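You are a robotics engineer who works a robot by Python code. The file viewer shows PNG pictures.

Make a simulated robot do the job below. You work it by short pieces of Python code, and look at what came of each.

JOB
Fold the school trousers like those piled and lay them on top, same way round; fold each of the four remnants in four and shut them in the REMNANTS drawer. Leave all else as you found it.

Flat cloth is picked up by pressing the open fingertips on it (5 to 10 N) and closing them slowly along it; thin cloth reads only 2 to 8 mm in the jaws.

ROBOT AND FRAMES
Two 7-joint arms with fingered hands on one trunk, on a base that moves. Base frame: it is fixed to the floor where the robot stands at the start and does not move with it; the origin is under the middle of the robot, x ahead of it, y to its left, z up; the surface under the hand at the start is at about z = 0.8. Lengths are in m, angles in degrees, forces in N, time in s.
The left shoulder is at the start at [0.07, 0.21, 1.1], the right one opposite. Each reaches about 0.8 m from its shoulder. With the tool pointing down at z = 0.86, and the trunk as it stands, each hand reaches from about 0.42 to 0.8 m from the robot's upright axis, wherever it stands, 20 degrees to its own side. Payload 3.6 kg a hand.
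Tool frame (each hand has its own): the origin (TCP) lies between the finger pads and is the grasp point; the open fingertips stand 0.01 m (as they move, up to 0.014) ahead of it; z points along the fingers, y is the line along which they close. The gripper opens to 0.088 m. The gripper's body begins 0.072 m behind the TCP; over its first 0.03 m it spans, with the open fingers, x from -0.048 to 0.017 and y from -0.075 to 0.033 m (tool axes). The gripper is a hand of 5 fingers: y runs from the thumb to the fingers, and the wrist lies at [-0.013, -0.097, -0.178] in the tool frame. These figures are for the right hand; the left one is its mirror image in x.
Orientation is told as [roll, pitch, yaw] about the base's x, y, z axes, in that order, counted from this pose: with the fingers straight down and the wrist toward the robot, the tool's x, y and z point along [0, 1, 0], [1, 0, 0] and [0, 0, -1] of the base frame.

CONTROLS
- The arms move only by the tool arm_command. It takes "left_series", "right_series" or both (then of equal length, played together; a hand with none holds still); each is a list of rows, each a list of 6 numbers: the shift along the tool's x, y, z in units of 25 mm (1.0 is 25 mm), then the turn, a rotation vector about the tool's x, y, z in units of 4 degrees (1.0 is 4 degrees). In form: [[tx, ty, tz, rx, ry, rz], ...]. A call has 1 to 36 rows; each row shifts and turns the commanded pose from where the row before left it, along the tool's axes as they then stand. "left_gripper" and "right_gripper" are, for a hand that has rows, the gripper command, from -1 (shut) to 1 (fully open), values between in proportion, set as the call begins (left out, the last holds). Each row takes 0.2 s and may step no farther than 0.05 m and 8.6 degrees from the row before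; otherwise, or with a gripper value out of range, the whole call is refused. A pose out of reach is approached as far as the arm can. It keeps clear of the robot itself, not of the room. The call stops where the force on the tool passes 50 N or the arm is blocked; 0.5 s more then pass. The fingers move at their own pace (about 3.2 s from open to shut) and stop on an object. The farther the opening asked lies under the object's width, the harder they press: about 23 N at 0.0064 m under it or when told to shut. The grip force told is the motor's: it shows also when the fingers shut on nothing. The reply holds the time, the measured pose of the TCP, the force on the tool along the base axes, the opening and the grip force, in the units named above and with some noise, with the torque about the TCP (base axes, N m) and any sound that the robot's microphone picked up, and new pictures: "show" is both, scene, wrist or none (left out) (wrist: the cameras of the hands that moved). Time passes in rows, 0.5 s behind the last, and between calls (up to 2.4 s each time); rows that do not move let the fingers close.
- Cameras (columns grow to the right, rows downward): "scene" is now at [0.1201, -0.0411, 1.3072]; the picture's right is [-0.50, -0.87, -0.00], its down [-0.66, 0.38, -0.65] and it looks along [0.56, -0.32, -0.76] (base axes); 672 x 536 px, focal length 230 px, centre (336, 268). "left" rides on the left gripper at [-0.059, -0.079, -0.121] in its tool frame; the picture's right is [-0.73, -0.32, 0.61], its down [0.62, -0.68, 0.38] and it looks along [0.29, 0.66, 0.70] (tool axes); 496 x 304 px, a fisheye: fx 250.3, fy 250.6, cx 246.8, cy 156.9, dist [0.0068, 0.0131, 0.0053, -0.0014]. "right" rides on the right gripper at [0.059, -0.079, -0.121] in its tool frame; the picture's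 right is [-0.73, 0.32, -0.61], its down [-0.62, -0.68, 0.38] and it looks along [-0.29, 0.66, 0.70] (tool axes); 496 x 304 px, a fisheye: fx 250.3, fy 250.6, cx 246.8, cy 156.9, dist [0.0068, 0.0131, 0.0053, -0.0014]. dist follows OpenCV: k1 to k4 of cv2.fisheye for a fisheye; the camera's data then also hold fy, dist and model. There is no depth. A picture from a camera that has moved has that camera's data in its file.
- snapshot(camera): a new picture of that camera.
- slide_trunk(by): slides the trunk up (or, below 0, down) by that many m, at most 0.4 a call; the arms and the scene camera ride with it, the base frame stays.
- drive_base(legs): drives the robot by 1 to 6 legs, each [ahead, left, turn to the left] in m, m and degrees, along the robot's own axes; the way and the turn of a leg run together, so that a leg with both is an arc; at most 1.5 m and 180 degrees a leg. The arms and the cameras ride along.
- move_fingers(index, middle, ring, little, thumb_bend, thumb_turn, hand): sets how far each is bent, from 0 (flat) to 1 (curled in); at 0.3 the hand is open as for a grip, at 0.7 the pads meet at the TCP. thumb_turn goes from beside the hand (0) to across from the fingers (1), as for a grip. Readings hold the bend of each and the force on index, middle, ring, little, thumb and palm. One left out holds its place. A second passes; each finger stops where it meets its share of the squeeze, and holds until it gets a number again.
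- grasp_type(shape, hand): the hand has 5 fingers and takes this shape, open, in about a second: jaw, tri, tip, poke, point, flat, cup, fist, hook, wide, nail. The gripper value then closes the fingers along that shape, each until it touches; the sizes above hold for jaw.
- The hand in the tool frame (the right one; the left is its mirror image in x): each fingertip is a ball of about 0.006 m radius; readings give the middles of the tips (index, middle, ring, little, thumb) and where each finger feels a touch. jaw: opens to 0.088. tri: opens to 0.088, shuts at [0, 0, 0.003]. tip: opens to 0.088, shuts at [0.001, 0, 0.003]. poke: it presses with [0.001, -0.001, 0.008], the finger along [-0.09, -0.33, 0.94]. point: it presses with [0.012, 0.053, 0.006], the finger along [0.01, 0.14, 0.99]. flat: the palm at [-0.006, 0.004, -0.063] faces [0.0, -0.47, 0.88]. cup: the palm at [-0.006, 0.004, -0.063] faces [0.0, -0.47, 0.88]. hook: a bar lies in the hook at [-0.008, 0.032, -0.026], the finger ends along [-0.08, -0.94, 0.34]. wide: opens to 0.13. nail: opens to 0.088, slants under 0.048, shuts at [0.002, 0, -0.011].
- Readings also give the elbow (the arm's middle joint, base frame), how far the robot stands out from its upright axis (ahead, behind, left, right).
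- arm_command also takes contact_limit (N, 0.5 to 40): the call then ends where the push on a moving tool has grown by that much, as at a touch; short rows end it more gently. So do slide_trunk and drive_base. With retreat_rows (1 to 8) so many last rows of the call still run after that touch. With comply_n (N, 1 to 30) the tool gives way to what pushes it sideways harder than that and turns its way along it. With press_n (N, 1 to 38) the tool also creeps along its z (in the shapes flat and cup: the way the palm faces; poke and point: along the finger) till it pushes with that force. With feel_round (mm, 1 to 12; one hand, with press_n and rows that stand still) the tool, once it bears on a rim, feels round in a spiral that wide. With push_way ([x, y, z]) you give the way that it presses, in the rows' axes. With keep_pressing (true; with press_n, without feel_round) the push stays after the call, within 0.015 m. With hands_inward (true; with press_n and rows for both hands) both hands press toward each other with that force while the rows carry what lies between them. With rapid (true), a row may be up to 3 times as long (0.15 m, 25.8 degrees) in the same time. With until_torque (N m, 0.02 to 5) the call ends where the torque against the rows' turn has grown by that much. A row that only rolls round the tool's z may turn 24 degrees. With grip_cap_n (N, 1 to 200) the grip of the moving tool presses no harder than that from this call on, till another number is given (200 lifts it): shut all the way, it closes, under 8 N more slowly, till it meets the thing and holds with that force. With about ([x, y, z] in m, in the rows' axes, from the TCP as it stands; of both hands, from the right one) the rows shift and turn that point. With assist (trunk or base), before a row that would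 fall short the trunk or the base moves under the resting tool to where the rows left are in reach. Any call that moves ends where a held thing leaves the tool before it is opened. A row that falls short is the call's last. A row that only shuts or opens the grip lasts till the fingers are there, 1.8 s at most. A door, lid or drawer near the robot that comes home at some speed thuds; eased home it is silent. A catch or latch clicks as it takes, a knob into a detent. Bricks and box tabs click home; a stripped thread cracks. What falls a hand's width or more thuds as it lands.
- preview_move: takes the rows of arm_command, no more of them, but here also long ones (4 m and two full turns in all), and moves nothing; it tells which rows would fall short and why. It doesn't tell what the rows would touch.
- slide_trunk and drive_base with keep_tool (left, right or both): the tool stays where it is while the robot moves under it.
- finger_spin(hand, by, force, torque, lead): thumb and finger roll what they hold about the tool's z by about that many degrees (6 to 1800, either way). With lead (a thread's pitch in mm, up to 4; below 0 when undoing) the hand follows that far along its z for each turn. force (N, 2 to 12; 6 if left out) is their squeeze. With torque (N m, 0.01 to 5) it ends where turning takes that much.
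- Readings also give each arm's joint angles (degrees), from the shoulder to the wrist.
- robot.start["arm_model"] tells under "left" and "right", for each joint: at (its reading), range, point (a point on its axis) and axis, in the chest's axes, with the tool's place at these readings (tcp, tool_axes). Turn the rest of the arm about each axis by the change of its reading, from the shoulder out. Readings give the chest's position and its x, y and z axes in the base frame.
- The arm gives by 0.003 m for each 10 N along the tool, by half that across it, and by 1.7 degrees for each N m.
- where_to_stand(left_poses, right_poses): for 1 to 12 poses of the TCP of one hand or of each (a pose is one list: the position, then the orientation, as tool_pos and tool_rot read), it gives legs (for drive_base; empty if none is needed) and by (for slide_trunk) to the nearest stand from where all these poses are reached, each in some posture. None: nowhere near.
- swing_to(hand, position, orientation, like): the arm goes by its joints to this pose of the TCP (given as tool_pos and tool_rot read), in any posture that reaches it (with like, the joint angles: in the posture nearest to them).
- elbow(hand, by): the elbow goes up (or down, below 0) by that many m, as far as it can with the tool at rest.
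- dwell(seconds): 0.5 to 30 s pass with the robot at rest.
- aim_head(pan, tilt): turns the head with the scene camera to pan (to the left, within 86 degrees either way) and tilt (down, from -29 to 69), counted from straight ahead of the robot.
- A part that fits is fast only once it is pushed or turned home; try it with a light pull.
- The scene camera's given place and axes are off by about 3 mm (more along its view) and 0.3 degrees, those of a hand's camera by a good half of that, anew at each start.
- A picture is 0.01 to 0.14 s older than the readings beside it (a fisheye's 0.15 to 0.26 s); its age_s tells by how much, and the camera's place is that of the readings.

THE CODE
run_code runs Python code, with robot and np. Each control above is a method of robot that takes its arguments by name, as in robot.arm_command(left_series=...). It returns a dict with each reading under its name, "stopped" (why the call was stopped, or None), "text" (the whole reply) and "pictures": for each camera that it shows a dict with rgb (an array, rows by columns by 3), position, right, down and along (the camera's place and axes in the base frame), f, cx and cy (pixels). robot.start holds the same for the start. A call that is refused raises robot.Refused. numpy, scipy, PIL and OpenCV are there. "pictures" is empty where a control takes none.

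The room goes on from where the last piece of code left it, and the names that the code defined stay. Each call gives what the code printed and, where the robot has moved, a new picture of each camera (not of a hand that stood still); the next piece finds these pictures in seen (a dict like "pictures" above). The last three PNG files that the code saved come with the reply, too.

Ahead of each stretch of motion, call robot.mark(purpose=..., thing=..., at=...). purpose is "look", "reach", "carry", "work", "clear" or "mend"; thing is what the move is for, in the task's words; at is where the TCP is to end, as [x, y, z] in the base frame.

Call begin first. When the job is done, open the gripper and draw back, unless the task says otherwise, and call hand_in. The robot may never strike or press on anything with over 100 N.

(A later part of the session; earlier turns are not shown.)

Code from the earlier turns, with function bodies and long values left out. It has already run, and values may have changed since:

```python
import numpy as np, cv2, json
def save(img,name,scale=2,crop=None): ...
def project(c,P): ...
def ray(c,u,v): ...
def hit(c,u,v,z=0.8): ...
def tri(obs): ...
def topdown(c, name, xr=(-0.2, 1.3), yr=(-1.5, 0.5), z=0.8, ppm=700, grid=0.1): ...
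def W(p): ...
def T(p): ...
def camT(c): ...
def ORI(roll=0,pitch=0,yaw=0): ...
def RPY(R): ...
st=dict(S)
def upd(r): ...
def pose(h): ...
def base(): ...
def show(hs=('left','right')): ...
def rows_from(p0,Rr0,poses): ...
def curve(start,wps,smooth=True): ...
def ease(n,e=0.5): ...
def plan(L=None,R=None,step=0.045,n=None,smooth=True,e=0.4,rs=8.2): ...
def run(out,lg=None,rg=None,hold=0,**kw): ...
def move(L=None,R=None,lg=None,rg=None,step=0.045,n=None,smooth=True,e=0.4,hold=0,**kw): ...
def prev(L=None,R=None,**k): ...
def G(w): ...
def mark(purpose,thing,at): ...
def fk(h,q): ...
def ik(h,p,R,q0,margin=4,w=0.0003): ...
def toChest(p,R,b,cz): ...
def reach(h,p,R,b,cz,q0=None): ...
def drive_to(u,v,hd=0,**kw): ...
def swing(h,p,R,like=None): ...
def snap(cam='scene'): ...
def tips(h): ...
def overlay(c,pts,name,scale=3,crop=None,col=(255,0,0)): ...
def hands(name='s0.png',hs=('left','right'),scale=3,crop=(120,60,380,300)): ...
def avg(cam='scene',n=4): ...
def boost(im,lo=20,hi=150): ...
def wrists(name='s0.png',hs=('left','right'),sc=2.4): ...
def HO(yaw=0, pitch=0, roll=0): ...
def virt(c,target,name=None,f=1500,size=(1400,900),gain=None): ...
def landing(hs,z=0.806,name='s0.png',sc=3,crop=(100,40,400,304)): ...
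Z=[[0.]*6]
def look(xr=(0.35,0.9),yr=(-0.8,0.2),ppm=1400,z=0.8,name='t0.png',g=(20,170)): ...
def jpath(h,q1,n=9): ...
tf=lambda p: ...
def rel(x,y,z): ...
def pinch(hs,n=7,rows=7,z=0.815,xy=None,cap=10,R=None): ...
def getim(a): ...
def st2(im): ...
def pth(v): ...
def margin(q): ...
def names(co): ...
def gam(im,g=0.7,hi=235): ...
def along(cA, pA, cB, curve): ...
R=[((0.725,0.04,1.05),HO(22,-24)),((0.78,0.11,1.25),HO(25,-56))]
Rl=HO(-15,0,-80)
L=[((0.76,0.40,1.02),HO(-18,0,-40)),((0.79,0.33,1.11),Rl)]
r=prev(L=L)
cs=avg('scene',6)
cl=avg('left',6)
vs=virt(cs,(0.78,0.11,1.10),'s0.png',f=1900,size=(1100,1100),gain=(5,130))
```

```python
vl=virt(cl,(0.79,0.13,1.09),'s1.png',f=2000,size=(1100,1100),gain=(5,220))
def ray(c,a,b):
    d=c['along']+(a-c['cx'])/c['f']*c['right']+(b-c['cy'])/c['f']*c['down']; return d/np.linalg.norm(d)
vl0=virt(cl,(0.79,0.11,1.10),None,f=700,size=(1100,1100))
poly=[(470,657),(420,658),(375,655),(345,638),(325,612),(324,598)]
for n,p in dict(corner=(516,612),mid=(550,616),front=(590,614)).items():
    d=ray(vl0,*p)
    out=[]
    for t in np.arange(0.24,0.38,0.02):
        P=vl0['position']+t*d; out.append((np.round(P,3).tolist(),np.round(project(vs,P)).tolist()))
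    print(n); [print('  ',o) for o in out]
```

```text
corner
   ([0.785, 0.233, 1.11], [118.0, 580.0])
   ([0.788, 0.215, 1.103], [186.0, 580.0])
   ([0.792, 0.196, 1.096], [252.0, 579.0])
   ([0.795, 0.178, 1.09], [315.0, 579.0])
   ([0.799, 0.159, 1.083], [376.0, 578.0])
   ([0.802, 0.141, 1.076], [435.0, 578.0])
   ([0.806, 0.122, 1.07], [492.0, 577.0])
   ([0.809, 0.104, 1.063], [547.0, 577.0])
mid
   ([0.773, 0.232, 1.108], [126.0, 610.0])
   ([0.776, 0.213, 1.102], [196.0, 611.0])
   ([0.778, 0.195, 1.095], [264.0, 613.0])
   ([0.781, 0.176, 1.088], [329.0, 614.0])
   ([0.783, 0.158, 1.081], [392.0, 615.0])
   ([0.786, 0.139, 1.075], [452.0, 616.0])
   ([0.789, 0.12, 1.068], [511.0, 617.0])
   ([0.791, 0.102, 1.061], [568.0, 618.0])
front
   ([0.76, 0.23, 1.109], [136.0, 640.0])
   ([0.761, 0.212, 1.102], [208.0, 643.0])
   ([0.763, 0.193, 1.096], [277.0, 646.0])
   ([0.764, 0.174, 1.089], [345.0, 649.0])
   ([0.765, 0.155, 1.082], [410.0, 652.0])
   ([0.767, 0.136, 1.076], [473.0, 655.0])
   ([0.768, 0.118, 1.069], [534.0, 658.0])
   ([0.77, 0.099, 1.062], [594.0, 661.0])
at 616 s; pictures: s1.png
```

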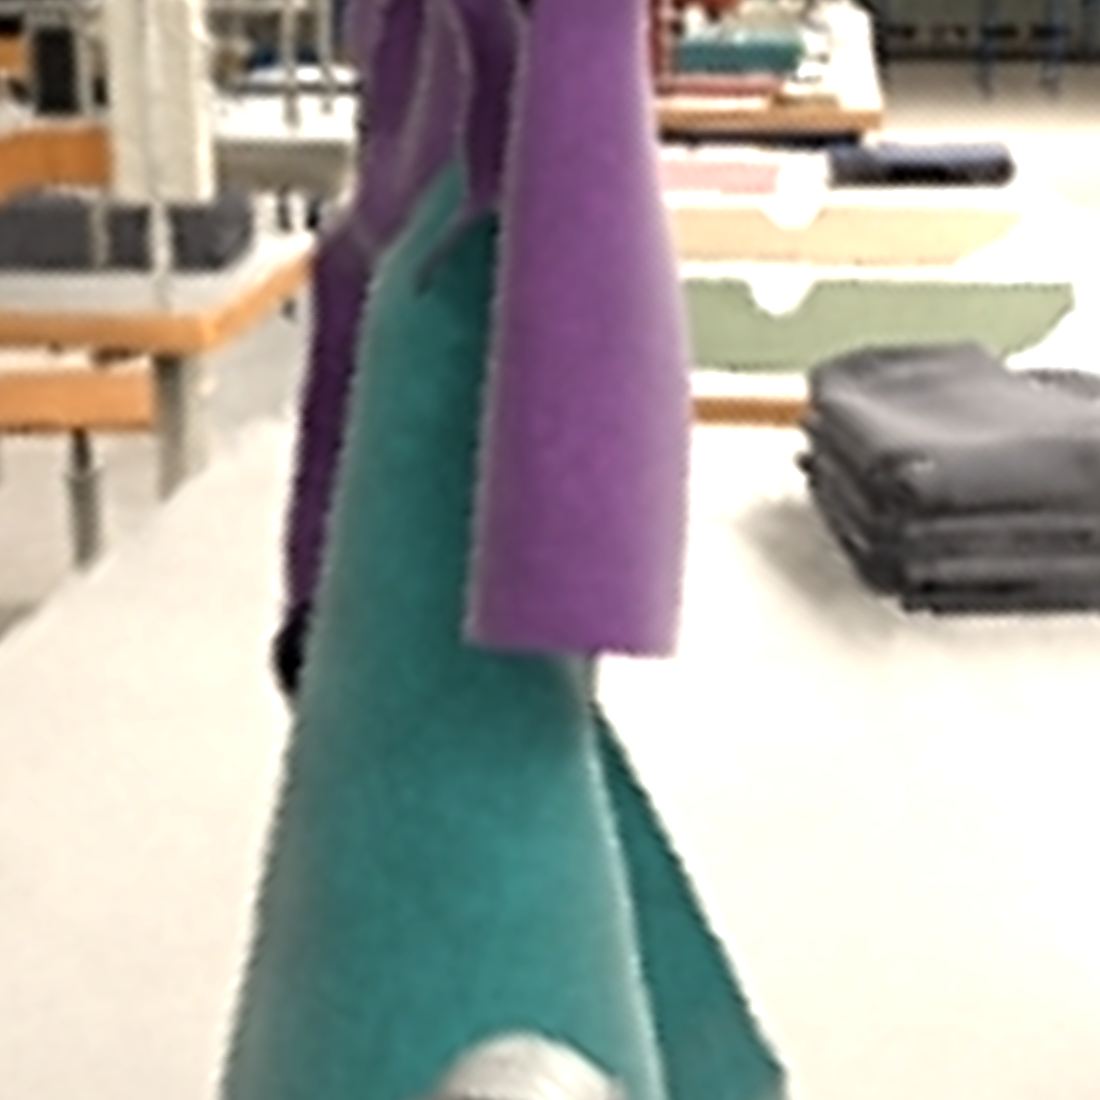

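```python
cs=avg('scene',12); cr=avg('right',8)
vs2=virt(cs,(0.775,0.13,1.12),'s0.png',f=3300,size=(1200,1100),gain=(15,120))
vr=virt(cr,(0.775,0.14,1.19),'s1.png',f=700,size=(1200,1100),gain=(10,130))
```

```text
at 616 s; pictures: s0.png, s1.png
```

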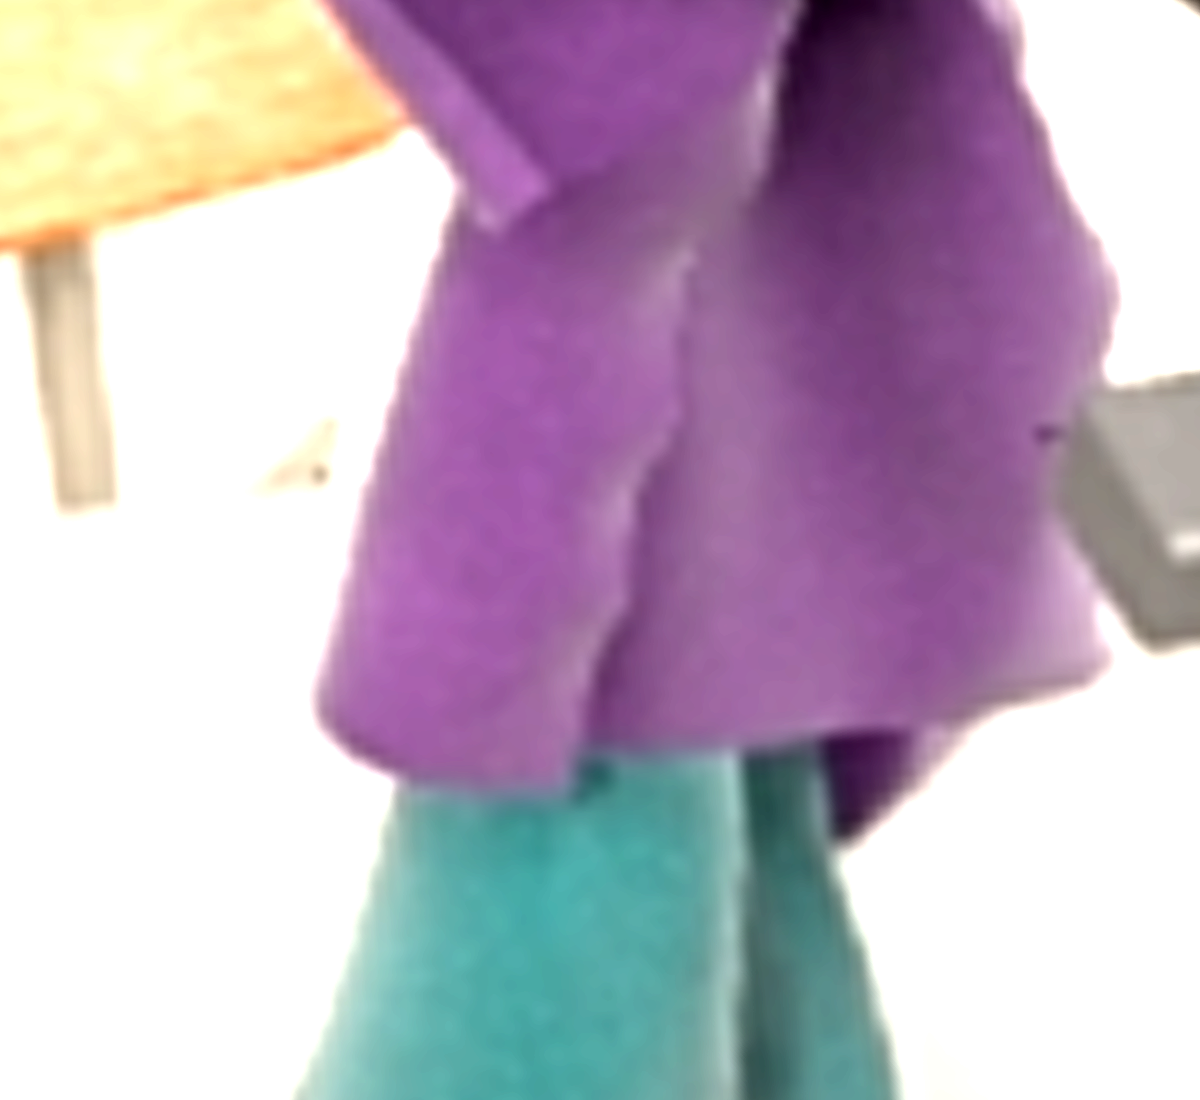

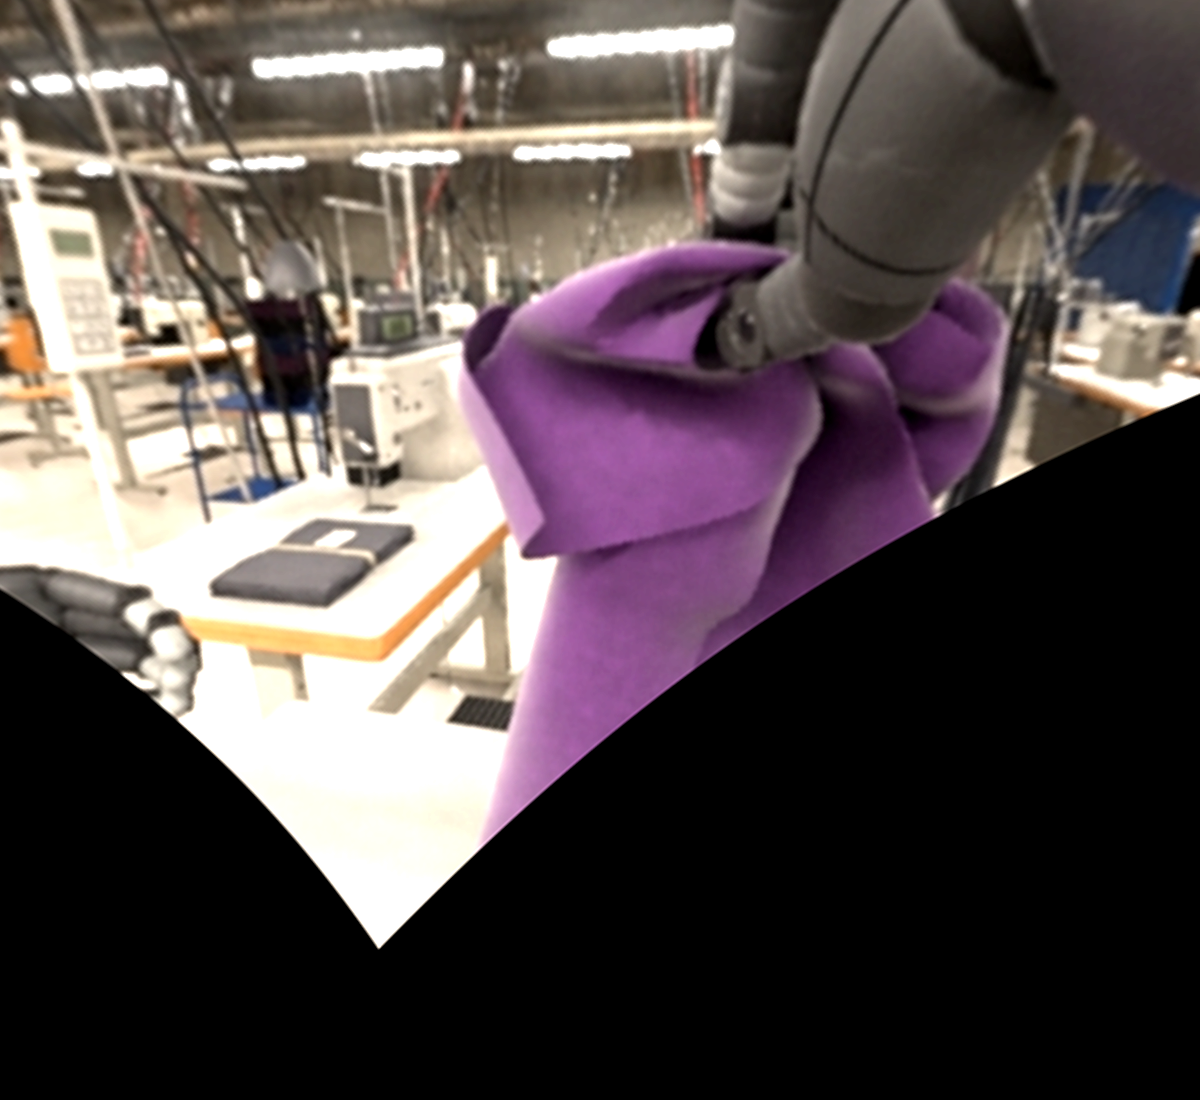

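```python
print('tip',tri([(vr,545,525),(vs2,550,188),(vl0,634,322)]))
print('foldpt',tri([(vr,525,556),(vs2,497,232),(vl0,615,348)]))
print('loop',tri([(vr,500,308),(vs,338,108),(vl0,535,222)]))
vl=virt(cl,(0.765,0.15,1.21),'s1.png',f=2400,size=(1100,1000),gain=(5,220))
vs3=virt(cs,(0.765,0.15,1.21),'s0.png',f=3500,size=(1100,1000),gain=(10,120))
print(vr['position'],vs['position'])
```

```text
tip (array([0.74860781, 0.1433068 , 1.20774997]), [array([  6.3, -12.4]), array([-7.4,  5.5]), array([2.1, 4. ])])
foldpt (array([0.75572906, 0.1500979 , 1.1971534 ]), [array([ 7.1, -8.9]), array([-9.3,  2. ]), array([3. , 3.7])])
loop (array([0.78710419, 0.16399983, 1.24464289]), [array([12. , -4.8]), array([-12.1,   2. ]), array([3.4, 2.2])])
[0.6249369 0.1030707 1.2515   ] [0.36777554 0.20962119 1.4616    ]
at 616 s; pictures: s1.png, s0.png
```

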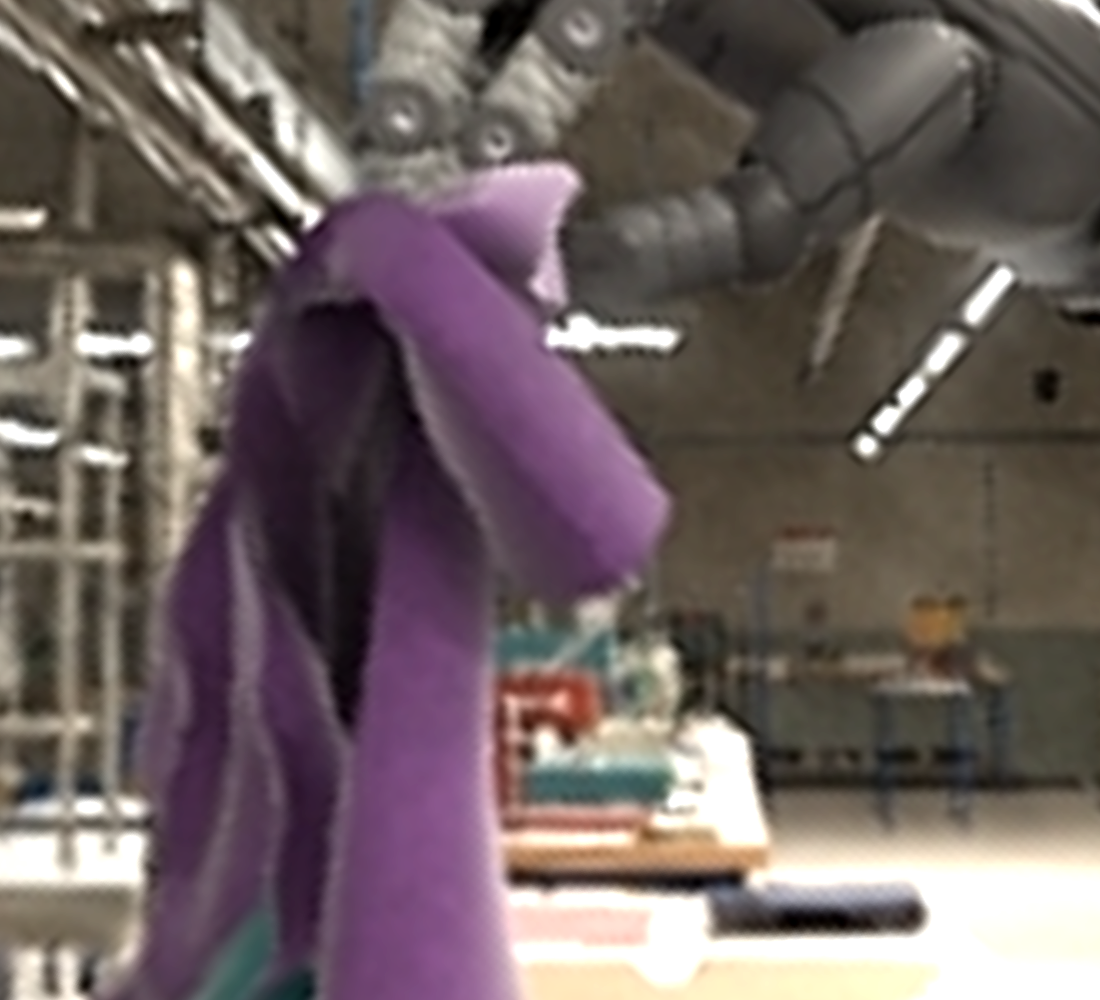

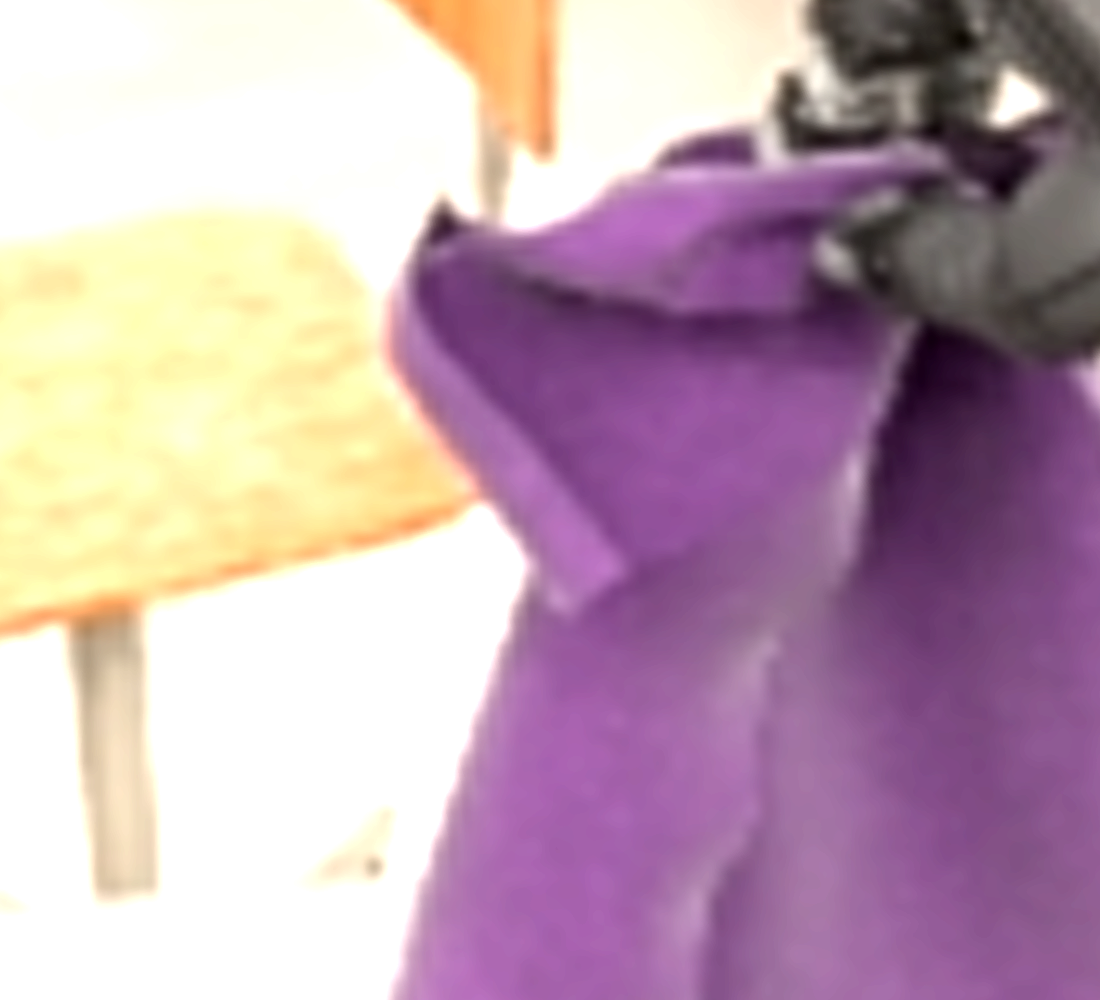

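```python
for yaw,pit,rol in [(0,0,-80),(5,10,-80),(0,15,-75),(-5,15,-70),(0,20,-70)]:
    Rl=HO(yaw,pit,rol)
    print(yaw,pit,rol,reach('left',np.array((0.748,0.14,1.207)),Rl,base(),1.26,st['left_joint angles']))
Rl=HO(0,10,-80)
r=prev(L=[((0.75,0.25,1.15),HO(-5,5,-80)),((0.745,0.185,1.17),Rl),((0.747,0.14,1.175),Rl),((0.748,0.14,1.207),Rl)],step=0.03)
print(robot.start['arm_model']['left'])
```

```text
0 0 -80 (array([ 40.,  20., -38., 118.,  39., -49.,  94.]), np.float64(0.0), array([0.28, 0.3 , 1.05]))
5 10 -80 (array([ 44.,  21., -41., 120.,  35., -57., 110.]), np.float64(0.0), array([0.29, 0.3 , 1.07]))
0 15 -75 (array([ 53.,  25., -45., 116.,  50., -58., 108.]), np.float64(0.0), array([0.31, 0.32, 1.1 ]))
-5 15 -70 (array([ 59.,  26., -48., 111.,  61., -58.,  99.]), np.float64(0.0), array([0.32, 0.33, 1.13]))
0 20 -70 (array([ 62.,  27., -51., 113.,  58., -60., 110.]), np.float64(0.0), array([0.33, 0.33, 1.14]))
11 rows: every row is in reach
left fingertips at the last pose, as now bent (base frame): [[0.777, -0.15, 1.205], [0.776, -0.147, 1.192], [0.775, -0.142, 1.179], [0.78, -0.13, 1.169], [0.718, -0.127, 1.211]]
{'at': [130.45, -7.37, -115.04, 64.01, -75.0, 68.86, -112.17], 'range': [[-66.0, 170.0], [-23.0, 147.0], [-147.0, 147.0], [2.0, 144.0], [-164.0, 164.0], [-81.0, 81.0], [-172.0, 172.0]], 'point': [[0.0676, 0.1444, 0.0], [0.0676, 0.2123, -0.0001], [0.1369, 0.2006, 0.0593], [0.3041, 0.1472, 0.1863], [0.3679, 0.0748, 0.2015], [0.4665, -0.0963, 0.1871], [0.4997, -0.0964, 0.1433]], 'axis': [[0.0, -1.0, 0.0019], [-0.6504, 0.0014, 0.7596], [-0.7533, 0.1271, -0.6453], [0.6306, 0.4185, -0.6537], [-0.4982, 0.864, 0.0726], [0.7381, 0.3787, 0.5584], [-0.604, 0.0022, 0.797]], 'slides': [False, False, False, False, False, False, False], 'tcp': [0.5639, -0.1094, 0.0096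], 'tool_axes': [[0.0003, 1.0, -0.0026], [1.0, -0.0003, 0.0028], [0.0028, -0.0026, -1.0]]}
at 616 s; pictures: scene
```

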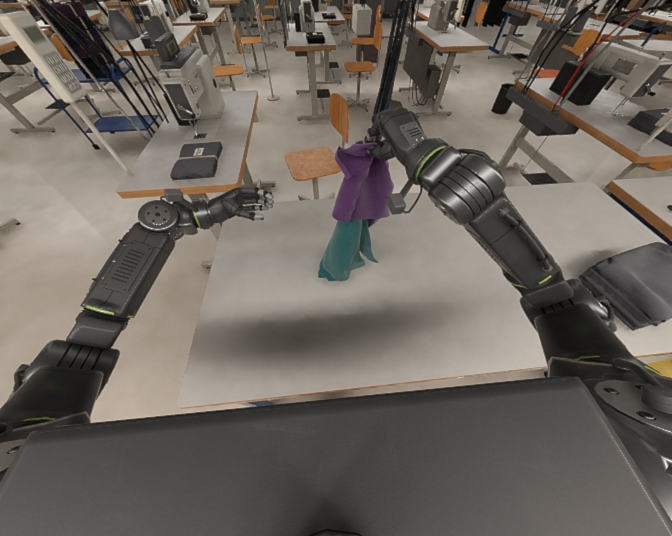

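```python
mark('reach','purple remnant: its free corner',(0.748,0.14,1.207))
move(L=[((0.752,0.25,1.15),HO(-5,5,-80)),((0.745,0.178,1.178),Rl)],lg=G(0.032),step=0.035)
show(('left',)); print(tips('left'))
cs=avg('scene',6); cl=avg('left',6); cr=avg('right',4)
vl=virt(cl,(0.765,0.145,1.20),'s1.png',f=1300,size=(1100,1000),gain=(5,200))
vs3=virt(cs,(0.765,0.15,1.20),'s0.png',f=3000,size=(1100,1000),gain=(10,120))
vr=virt(cr,(0.76,0.145,1.21),'s2.png',f=1200,size=(1100,1000),gain=(10,130))
```

```text
t 618.2 stopped None base [ 0.243  0.218 -0.851] chest z 1.2617
  left [0.7453 0.1778 1.1781] [-79.7   9.8   0.2] F [-1.6  6.4 -2. ] open 0.0313 grip 0.1 ff [0.0, 0.1, 0.0, 0.0, 0.1, 0.1] q [41.5, 32.2, -41.5, 121.0, 47.5, -46.6, 102.7]
[[0.76842568 0.17378744 1.17840549]
 [0.7649411  0.17652595 1.16476371]
 [0.76337042 0.18064135 1.15166156]
 [0.76292932 0.19440402 1.14240443]
 [0.72238458 0.17495522 1.18155552]]
at 618 s; pictures: scene, left, s1.png, s0.png, s2.png
```

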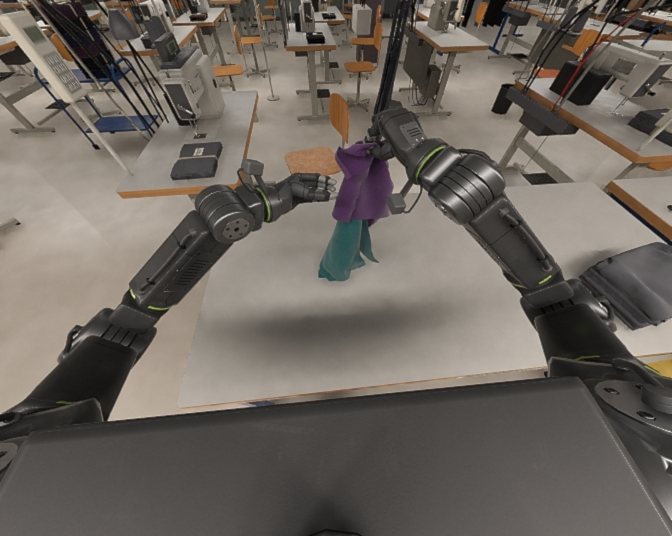

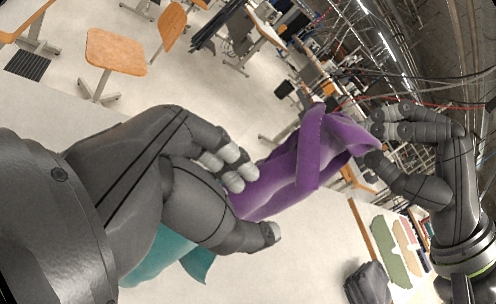

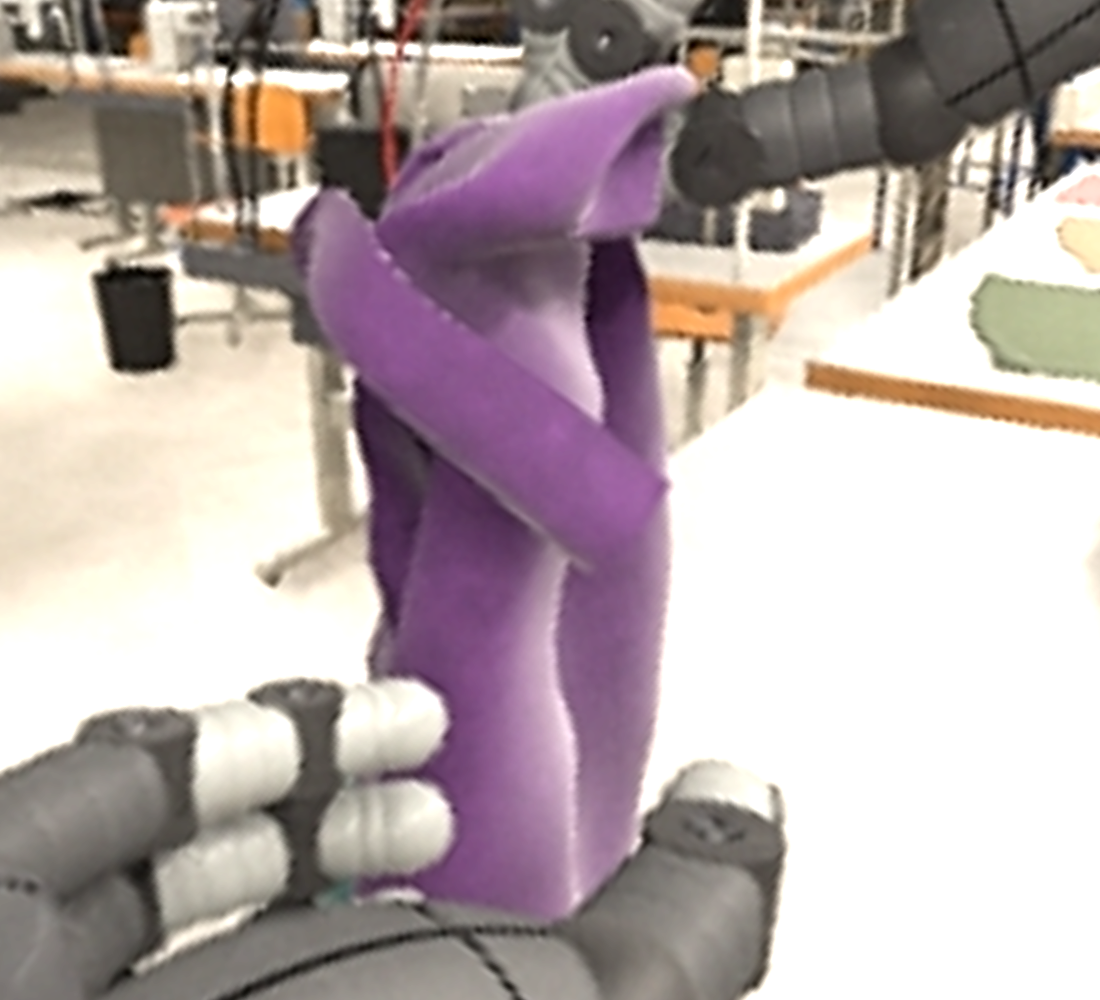

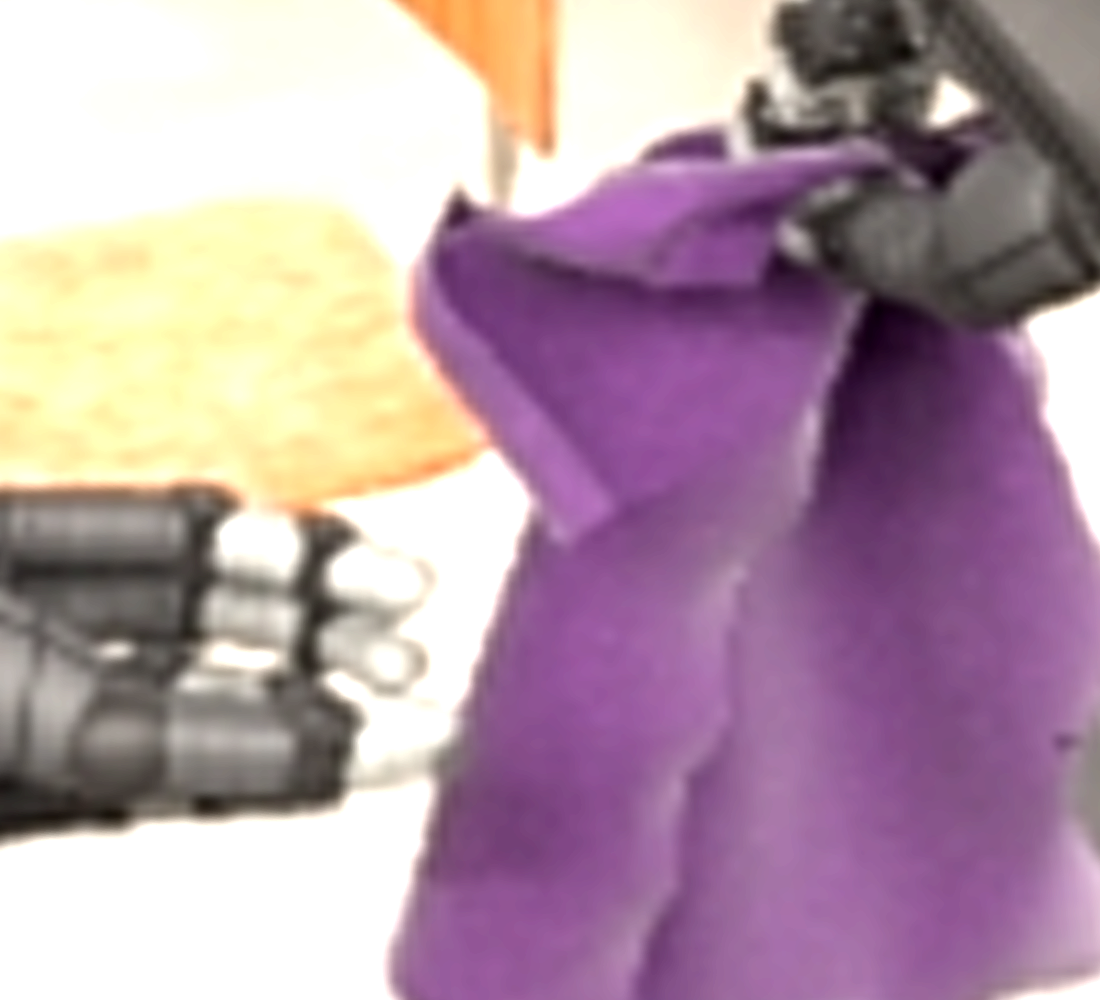

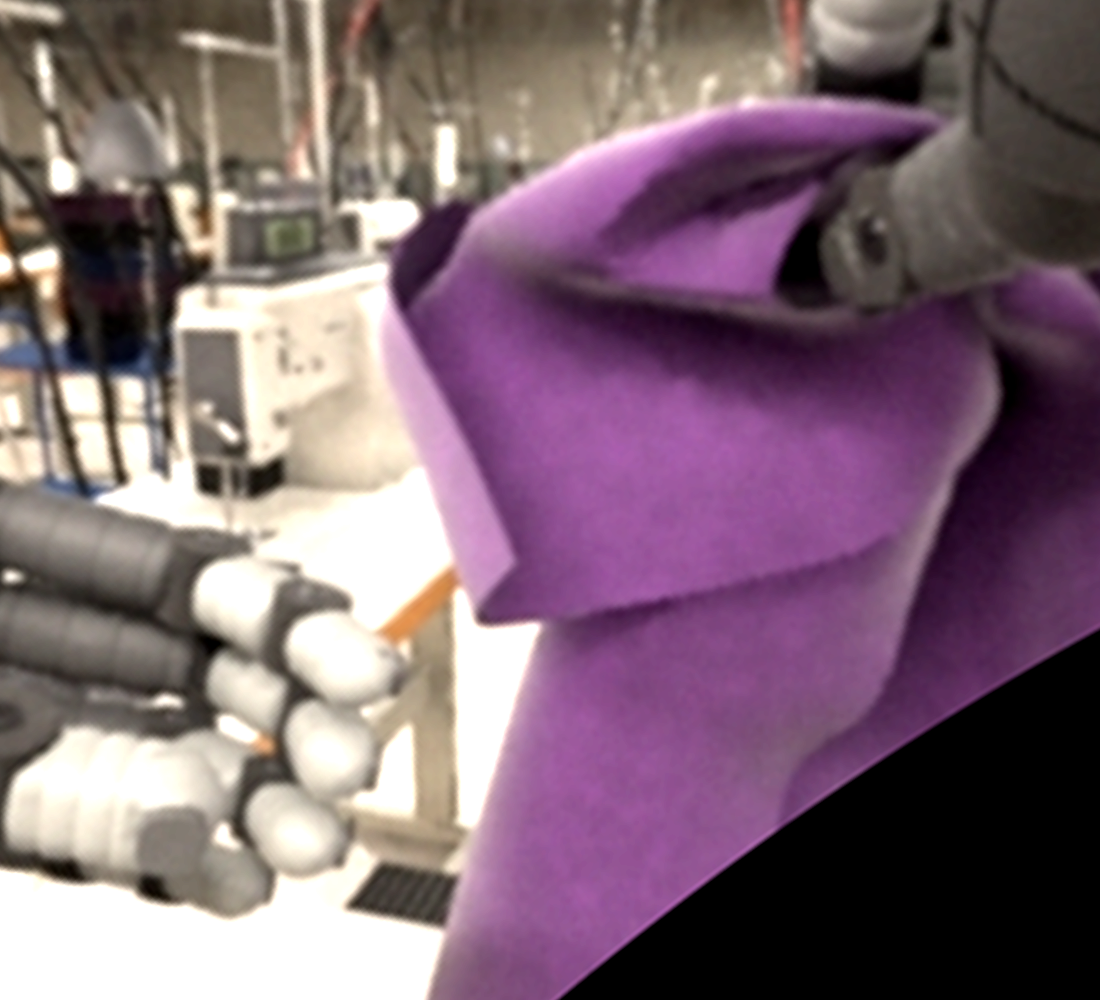

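```python
Rl2=HO(0,18,-78)
L=[((0.740,0.152,1.178),Rl),((0.743,0.143,1.188),HO(0,13,-80)),((0.753,0.143,1.211),Rl2)]
r=prev(L=L,step=0.012)
if 'every row' in r['text']:
    move(L=L,step=0.012)
    show(('left',)); print(tips('left'))
    cs=avg('scene',6); cl=avg('left',6); cr=avg('right',4)
    vl=virt(cl,(0.765,0.145,1.21),'s1.png',f=1300,size=(1100,1000),gain=(5,200))
    vr=virt(cr,(0.76,0.145,1.21),'s2.png',f=1200,size=(1100,1000),gain=(10,130))
```

```text
7 rows: every row is in reach
left fingertips at the last pose, as now bent (base frame): [[0.774, -0.146, 1.208], [0.771, -0.142, 1.195], [0.769, -0.136, 1.182], [0.773, -0.123, 1.173], [0.733, -0.129, 1.217]]
t 620.7 stopped None base [ 0.243  0.218 -0.851] chest z 1.2617
  left [0.753  0.1422 1.2108] [-78.2  18.   -0.3] F [-1.7  5.8 -1.7] open 0.0313 grip 0.1 ff [0.0, 0.1, 0.1, 0.1, 0.0, 0.0] q [50.6, 23.8, -42.0, 116.0, 51.2, -59.0, 108.5]
[[0.77583586 0.13787737 1.2077052 ]
 [0.77049048 0.14102086 1.19477132]
 [0.76713916 0.14550124 1.1821315 ]
 [0.76561511 0.15950827 1.17336906]
 [0.73073874 0.1395662  1.21742463]]
at 621 s; pictures: scene, left, s1.png, s2.png
```

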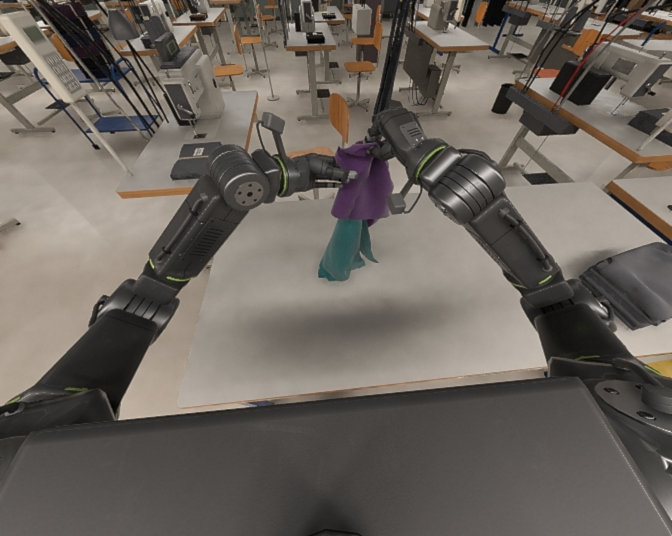

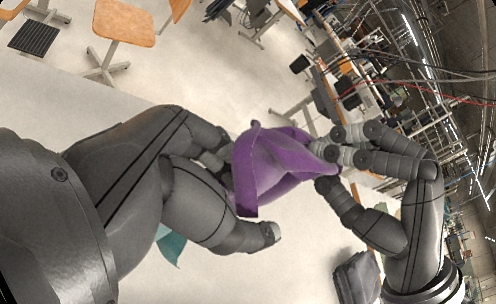

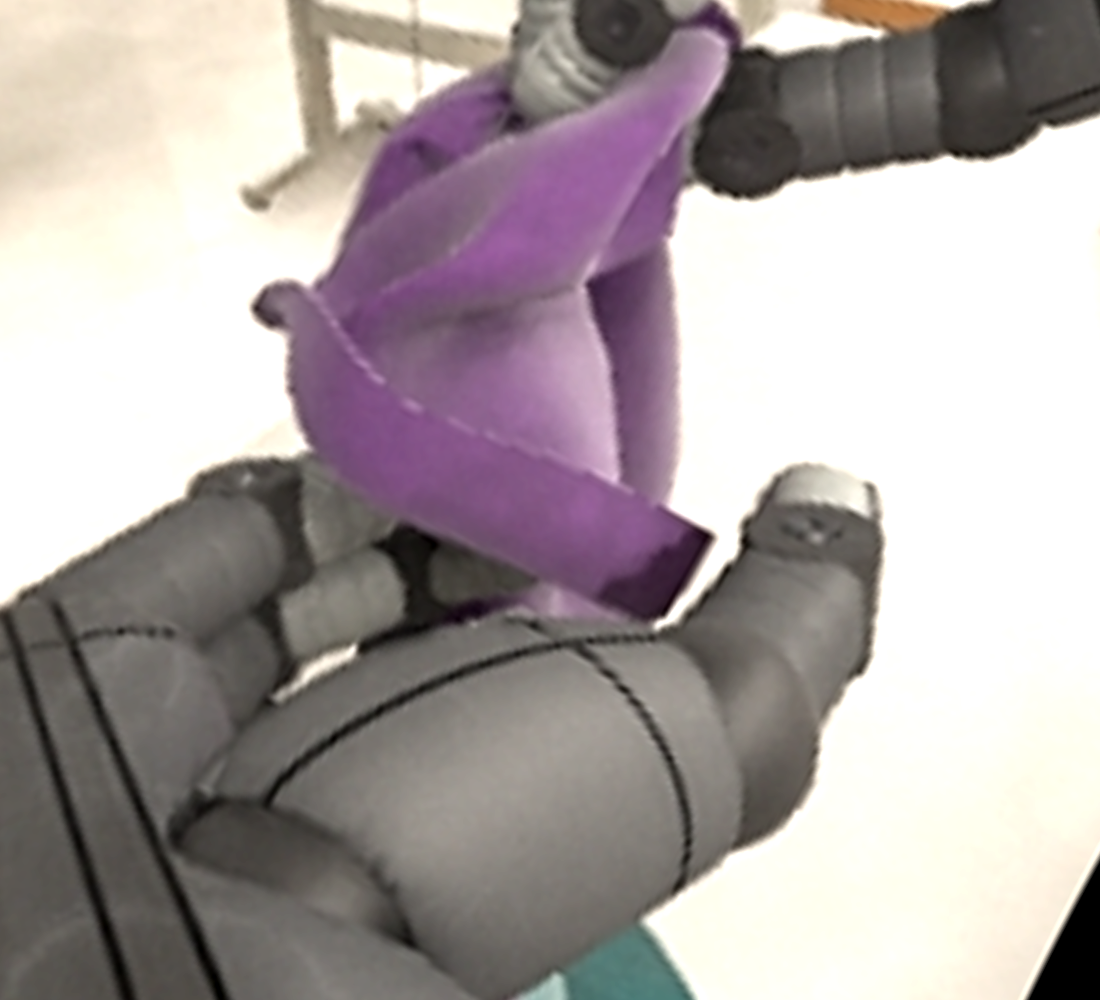

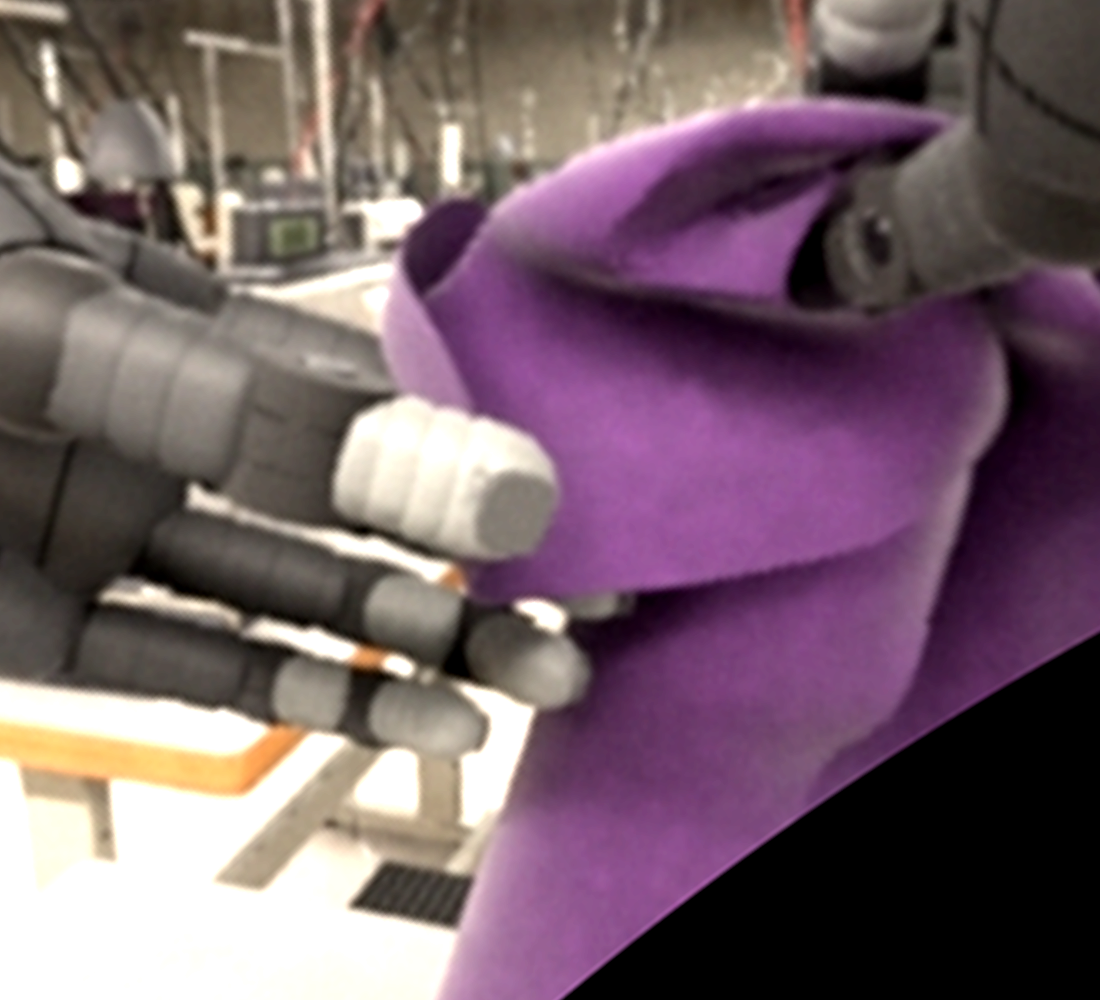

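```python
move(L=[((0.759,0.142,1.214),HO(0,22,-77))],lg=-1,grip_cap_n=12,n=3,hold=5)
show(('left',)); print(st['left_fingertips'])
cl=avg('left',6); cr=avg('right',4)
vl=virt(cl,(0.765,0.145,1.21),'s1.png',f=1300,size=(1100,1000),gain=(5,200))
vr=virt(cr,(0.76,0.145,1.21),'s2.png',f=1200,size=(1100,1000),gain=(10,130))
```

```text
t 622.8 stopped None base [ 0.243  0.218 -0.851] chest z 1.2617
  left [0.7588 0.143  1.2133] [-76.8  21.8   0.2] F [-1.9  5.6 -1.6] open 0.0 grip 11.6 ff [0.0, 0.0, 0.0, 0.1, 0.1, 0.1] q [53.0, 23.2, -41.8, 113.6, 54.5, -62.3, 109.4]
[[-0.0039, 0.004, 0.0042], [0.0113, 0.0017, 0.0048], [0.0231, -0.0005, -0.0005], [0.0364, 0.0011, -0.0102], [0.0024, -0.0054, 0.0037]]
at 623 s; pictures: scene, left, s1.png, s2.png
```

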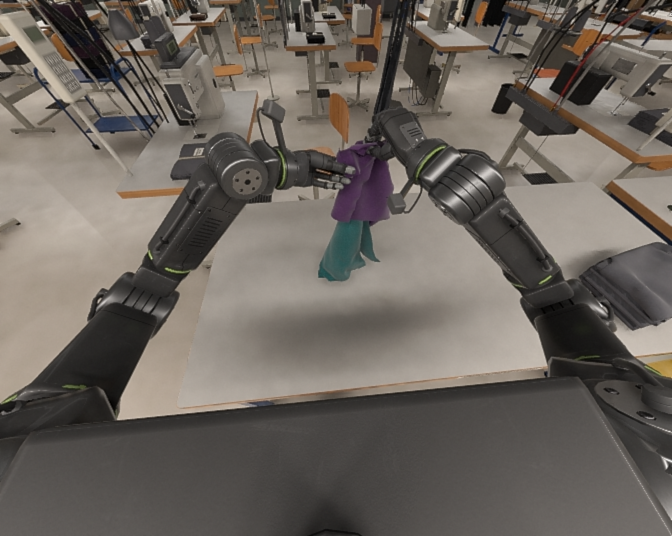

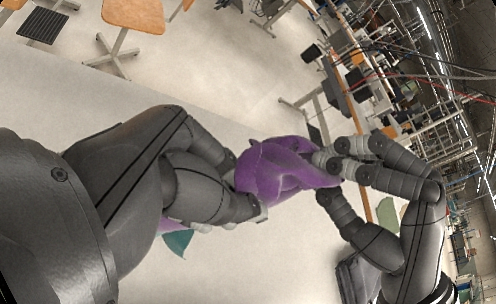

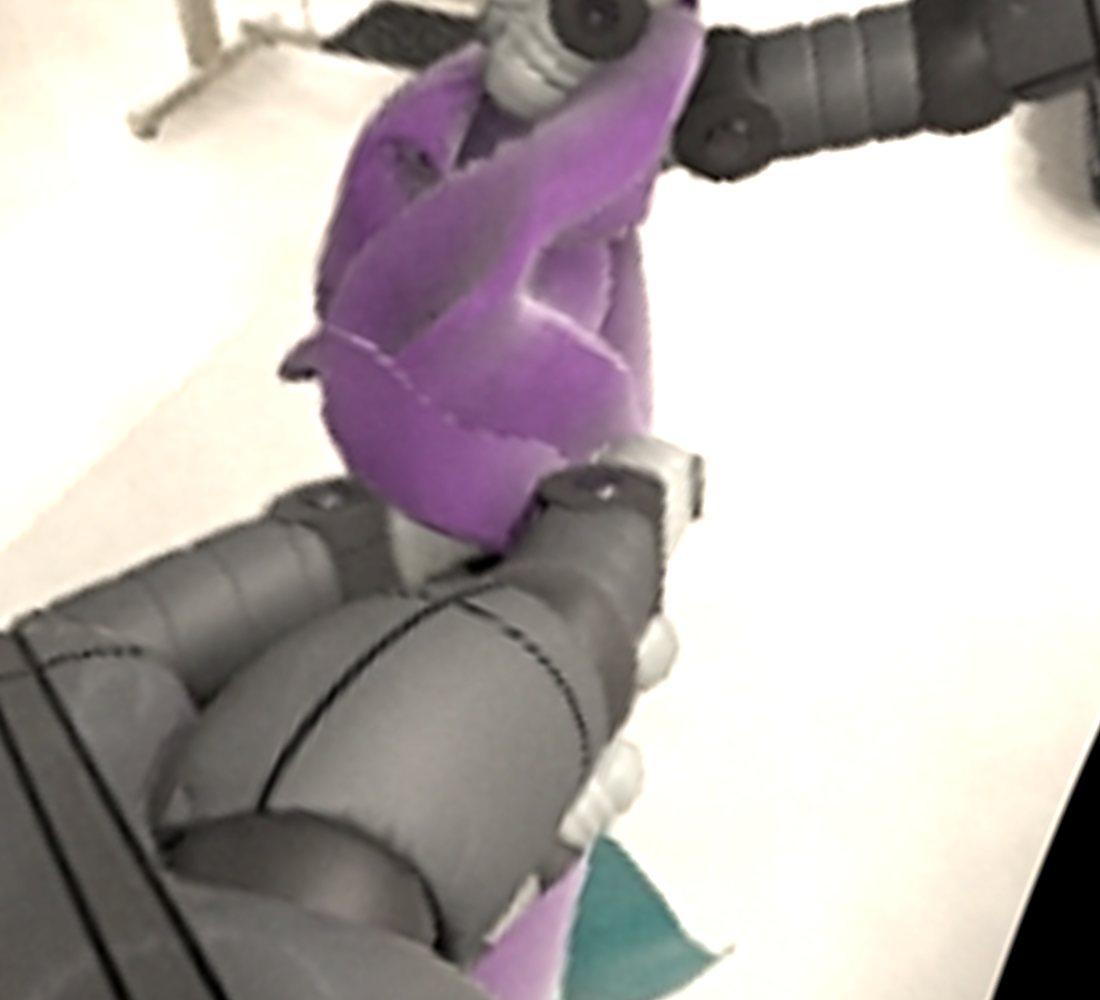

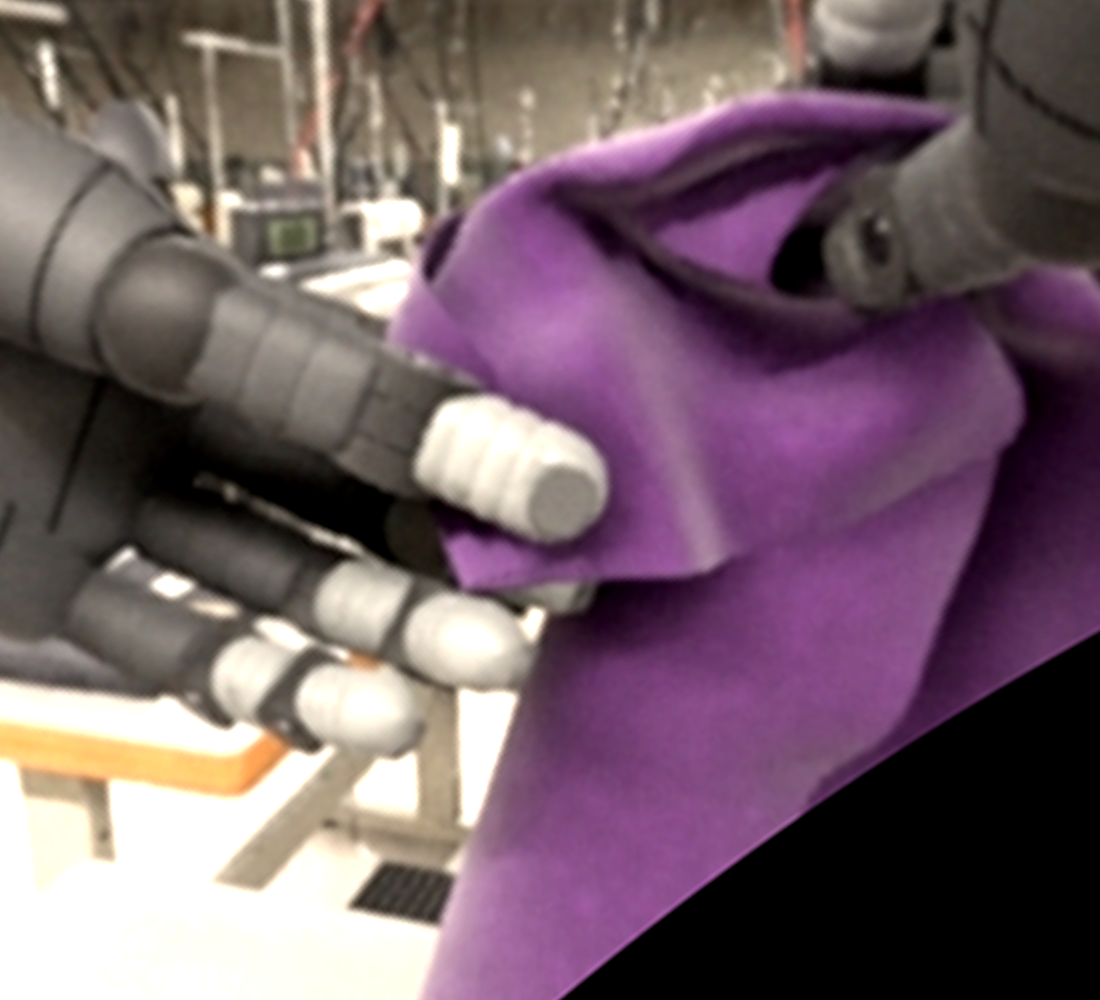

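```python
mark('clear','purple remnant',(0.775,0.04,1.235))
R=[((0.778,0.10,1.235),HO(25,-48)),((0.775,0.04,1.235),HO(25,-42))]
upd(robot.arm_command(right_series=Z*4,right_gripper=G(0.06)))
r=prev(R=R,step=0.025)
if 'every row' in r['text']:
    move(R=R,step=0.025,hold=2)
show()
cs=avg('scene',6)
vs=virt(cs,(0.77,0.12,1.03),'s0.png',f=1400,size=(1000,1100),gain=(5,170))
wrists('s1.png')
```

```text
6 rows: every row is in reach
right fingertips at the last pose, as now bent (base frame): [[0.766, -0.231, 1.257], [0.768, -0.246, 1.257], [0.767, -0.26, 1.259], [0.761, -0.272, 1.268], [0.713, -0.24, 1.209]]
t 626.9 stopped None base [ 0.243  0.218 -0.851] chest z 1.262
  left [0.7593 0.1423 1.2134] [-76.8  21.8   0.2] F [-1.9  5.7 -1.7] open 0.0 grip 12.2 ff [0.0, 0.0, 0.2, 0.1, 0.1, 0.1] q [53.1, 23.1, -41.8, 113.5, 54.5, -62.2, 109.3]
  right [0.7746 0.04   1.2356] [  0.5 -42.   24.6] F [-0.7  0.8  0.3] open 0.0601 grip 0.1 ff [0.0, 0.1, 0.0, 0.1, 0.0, 0.0] q [44.7, 58.5, -27.2, 130.7, 43.7, -52.1, 36.8]
at 629 s; pictures: scene, right, s0.png, s1.png
```

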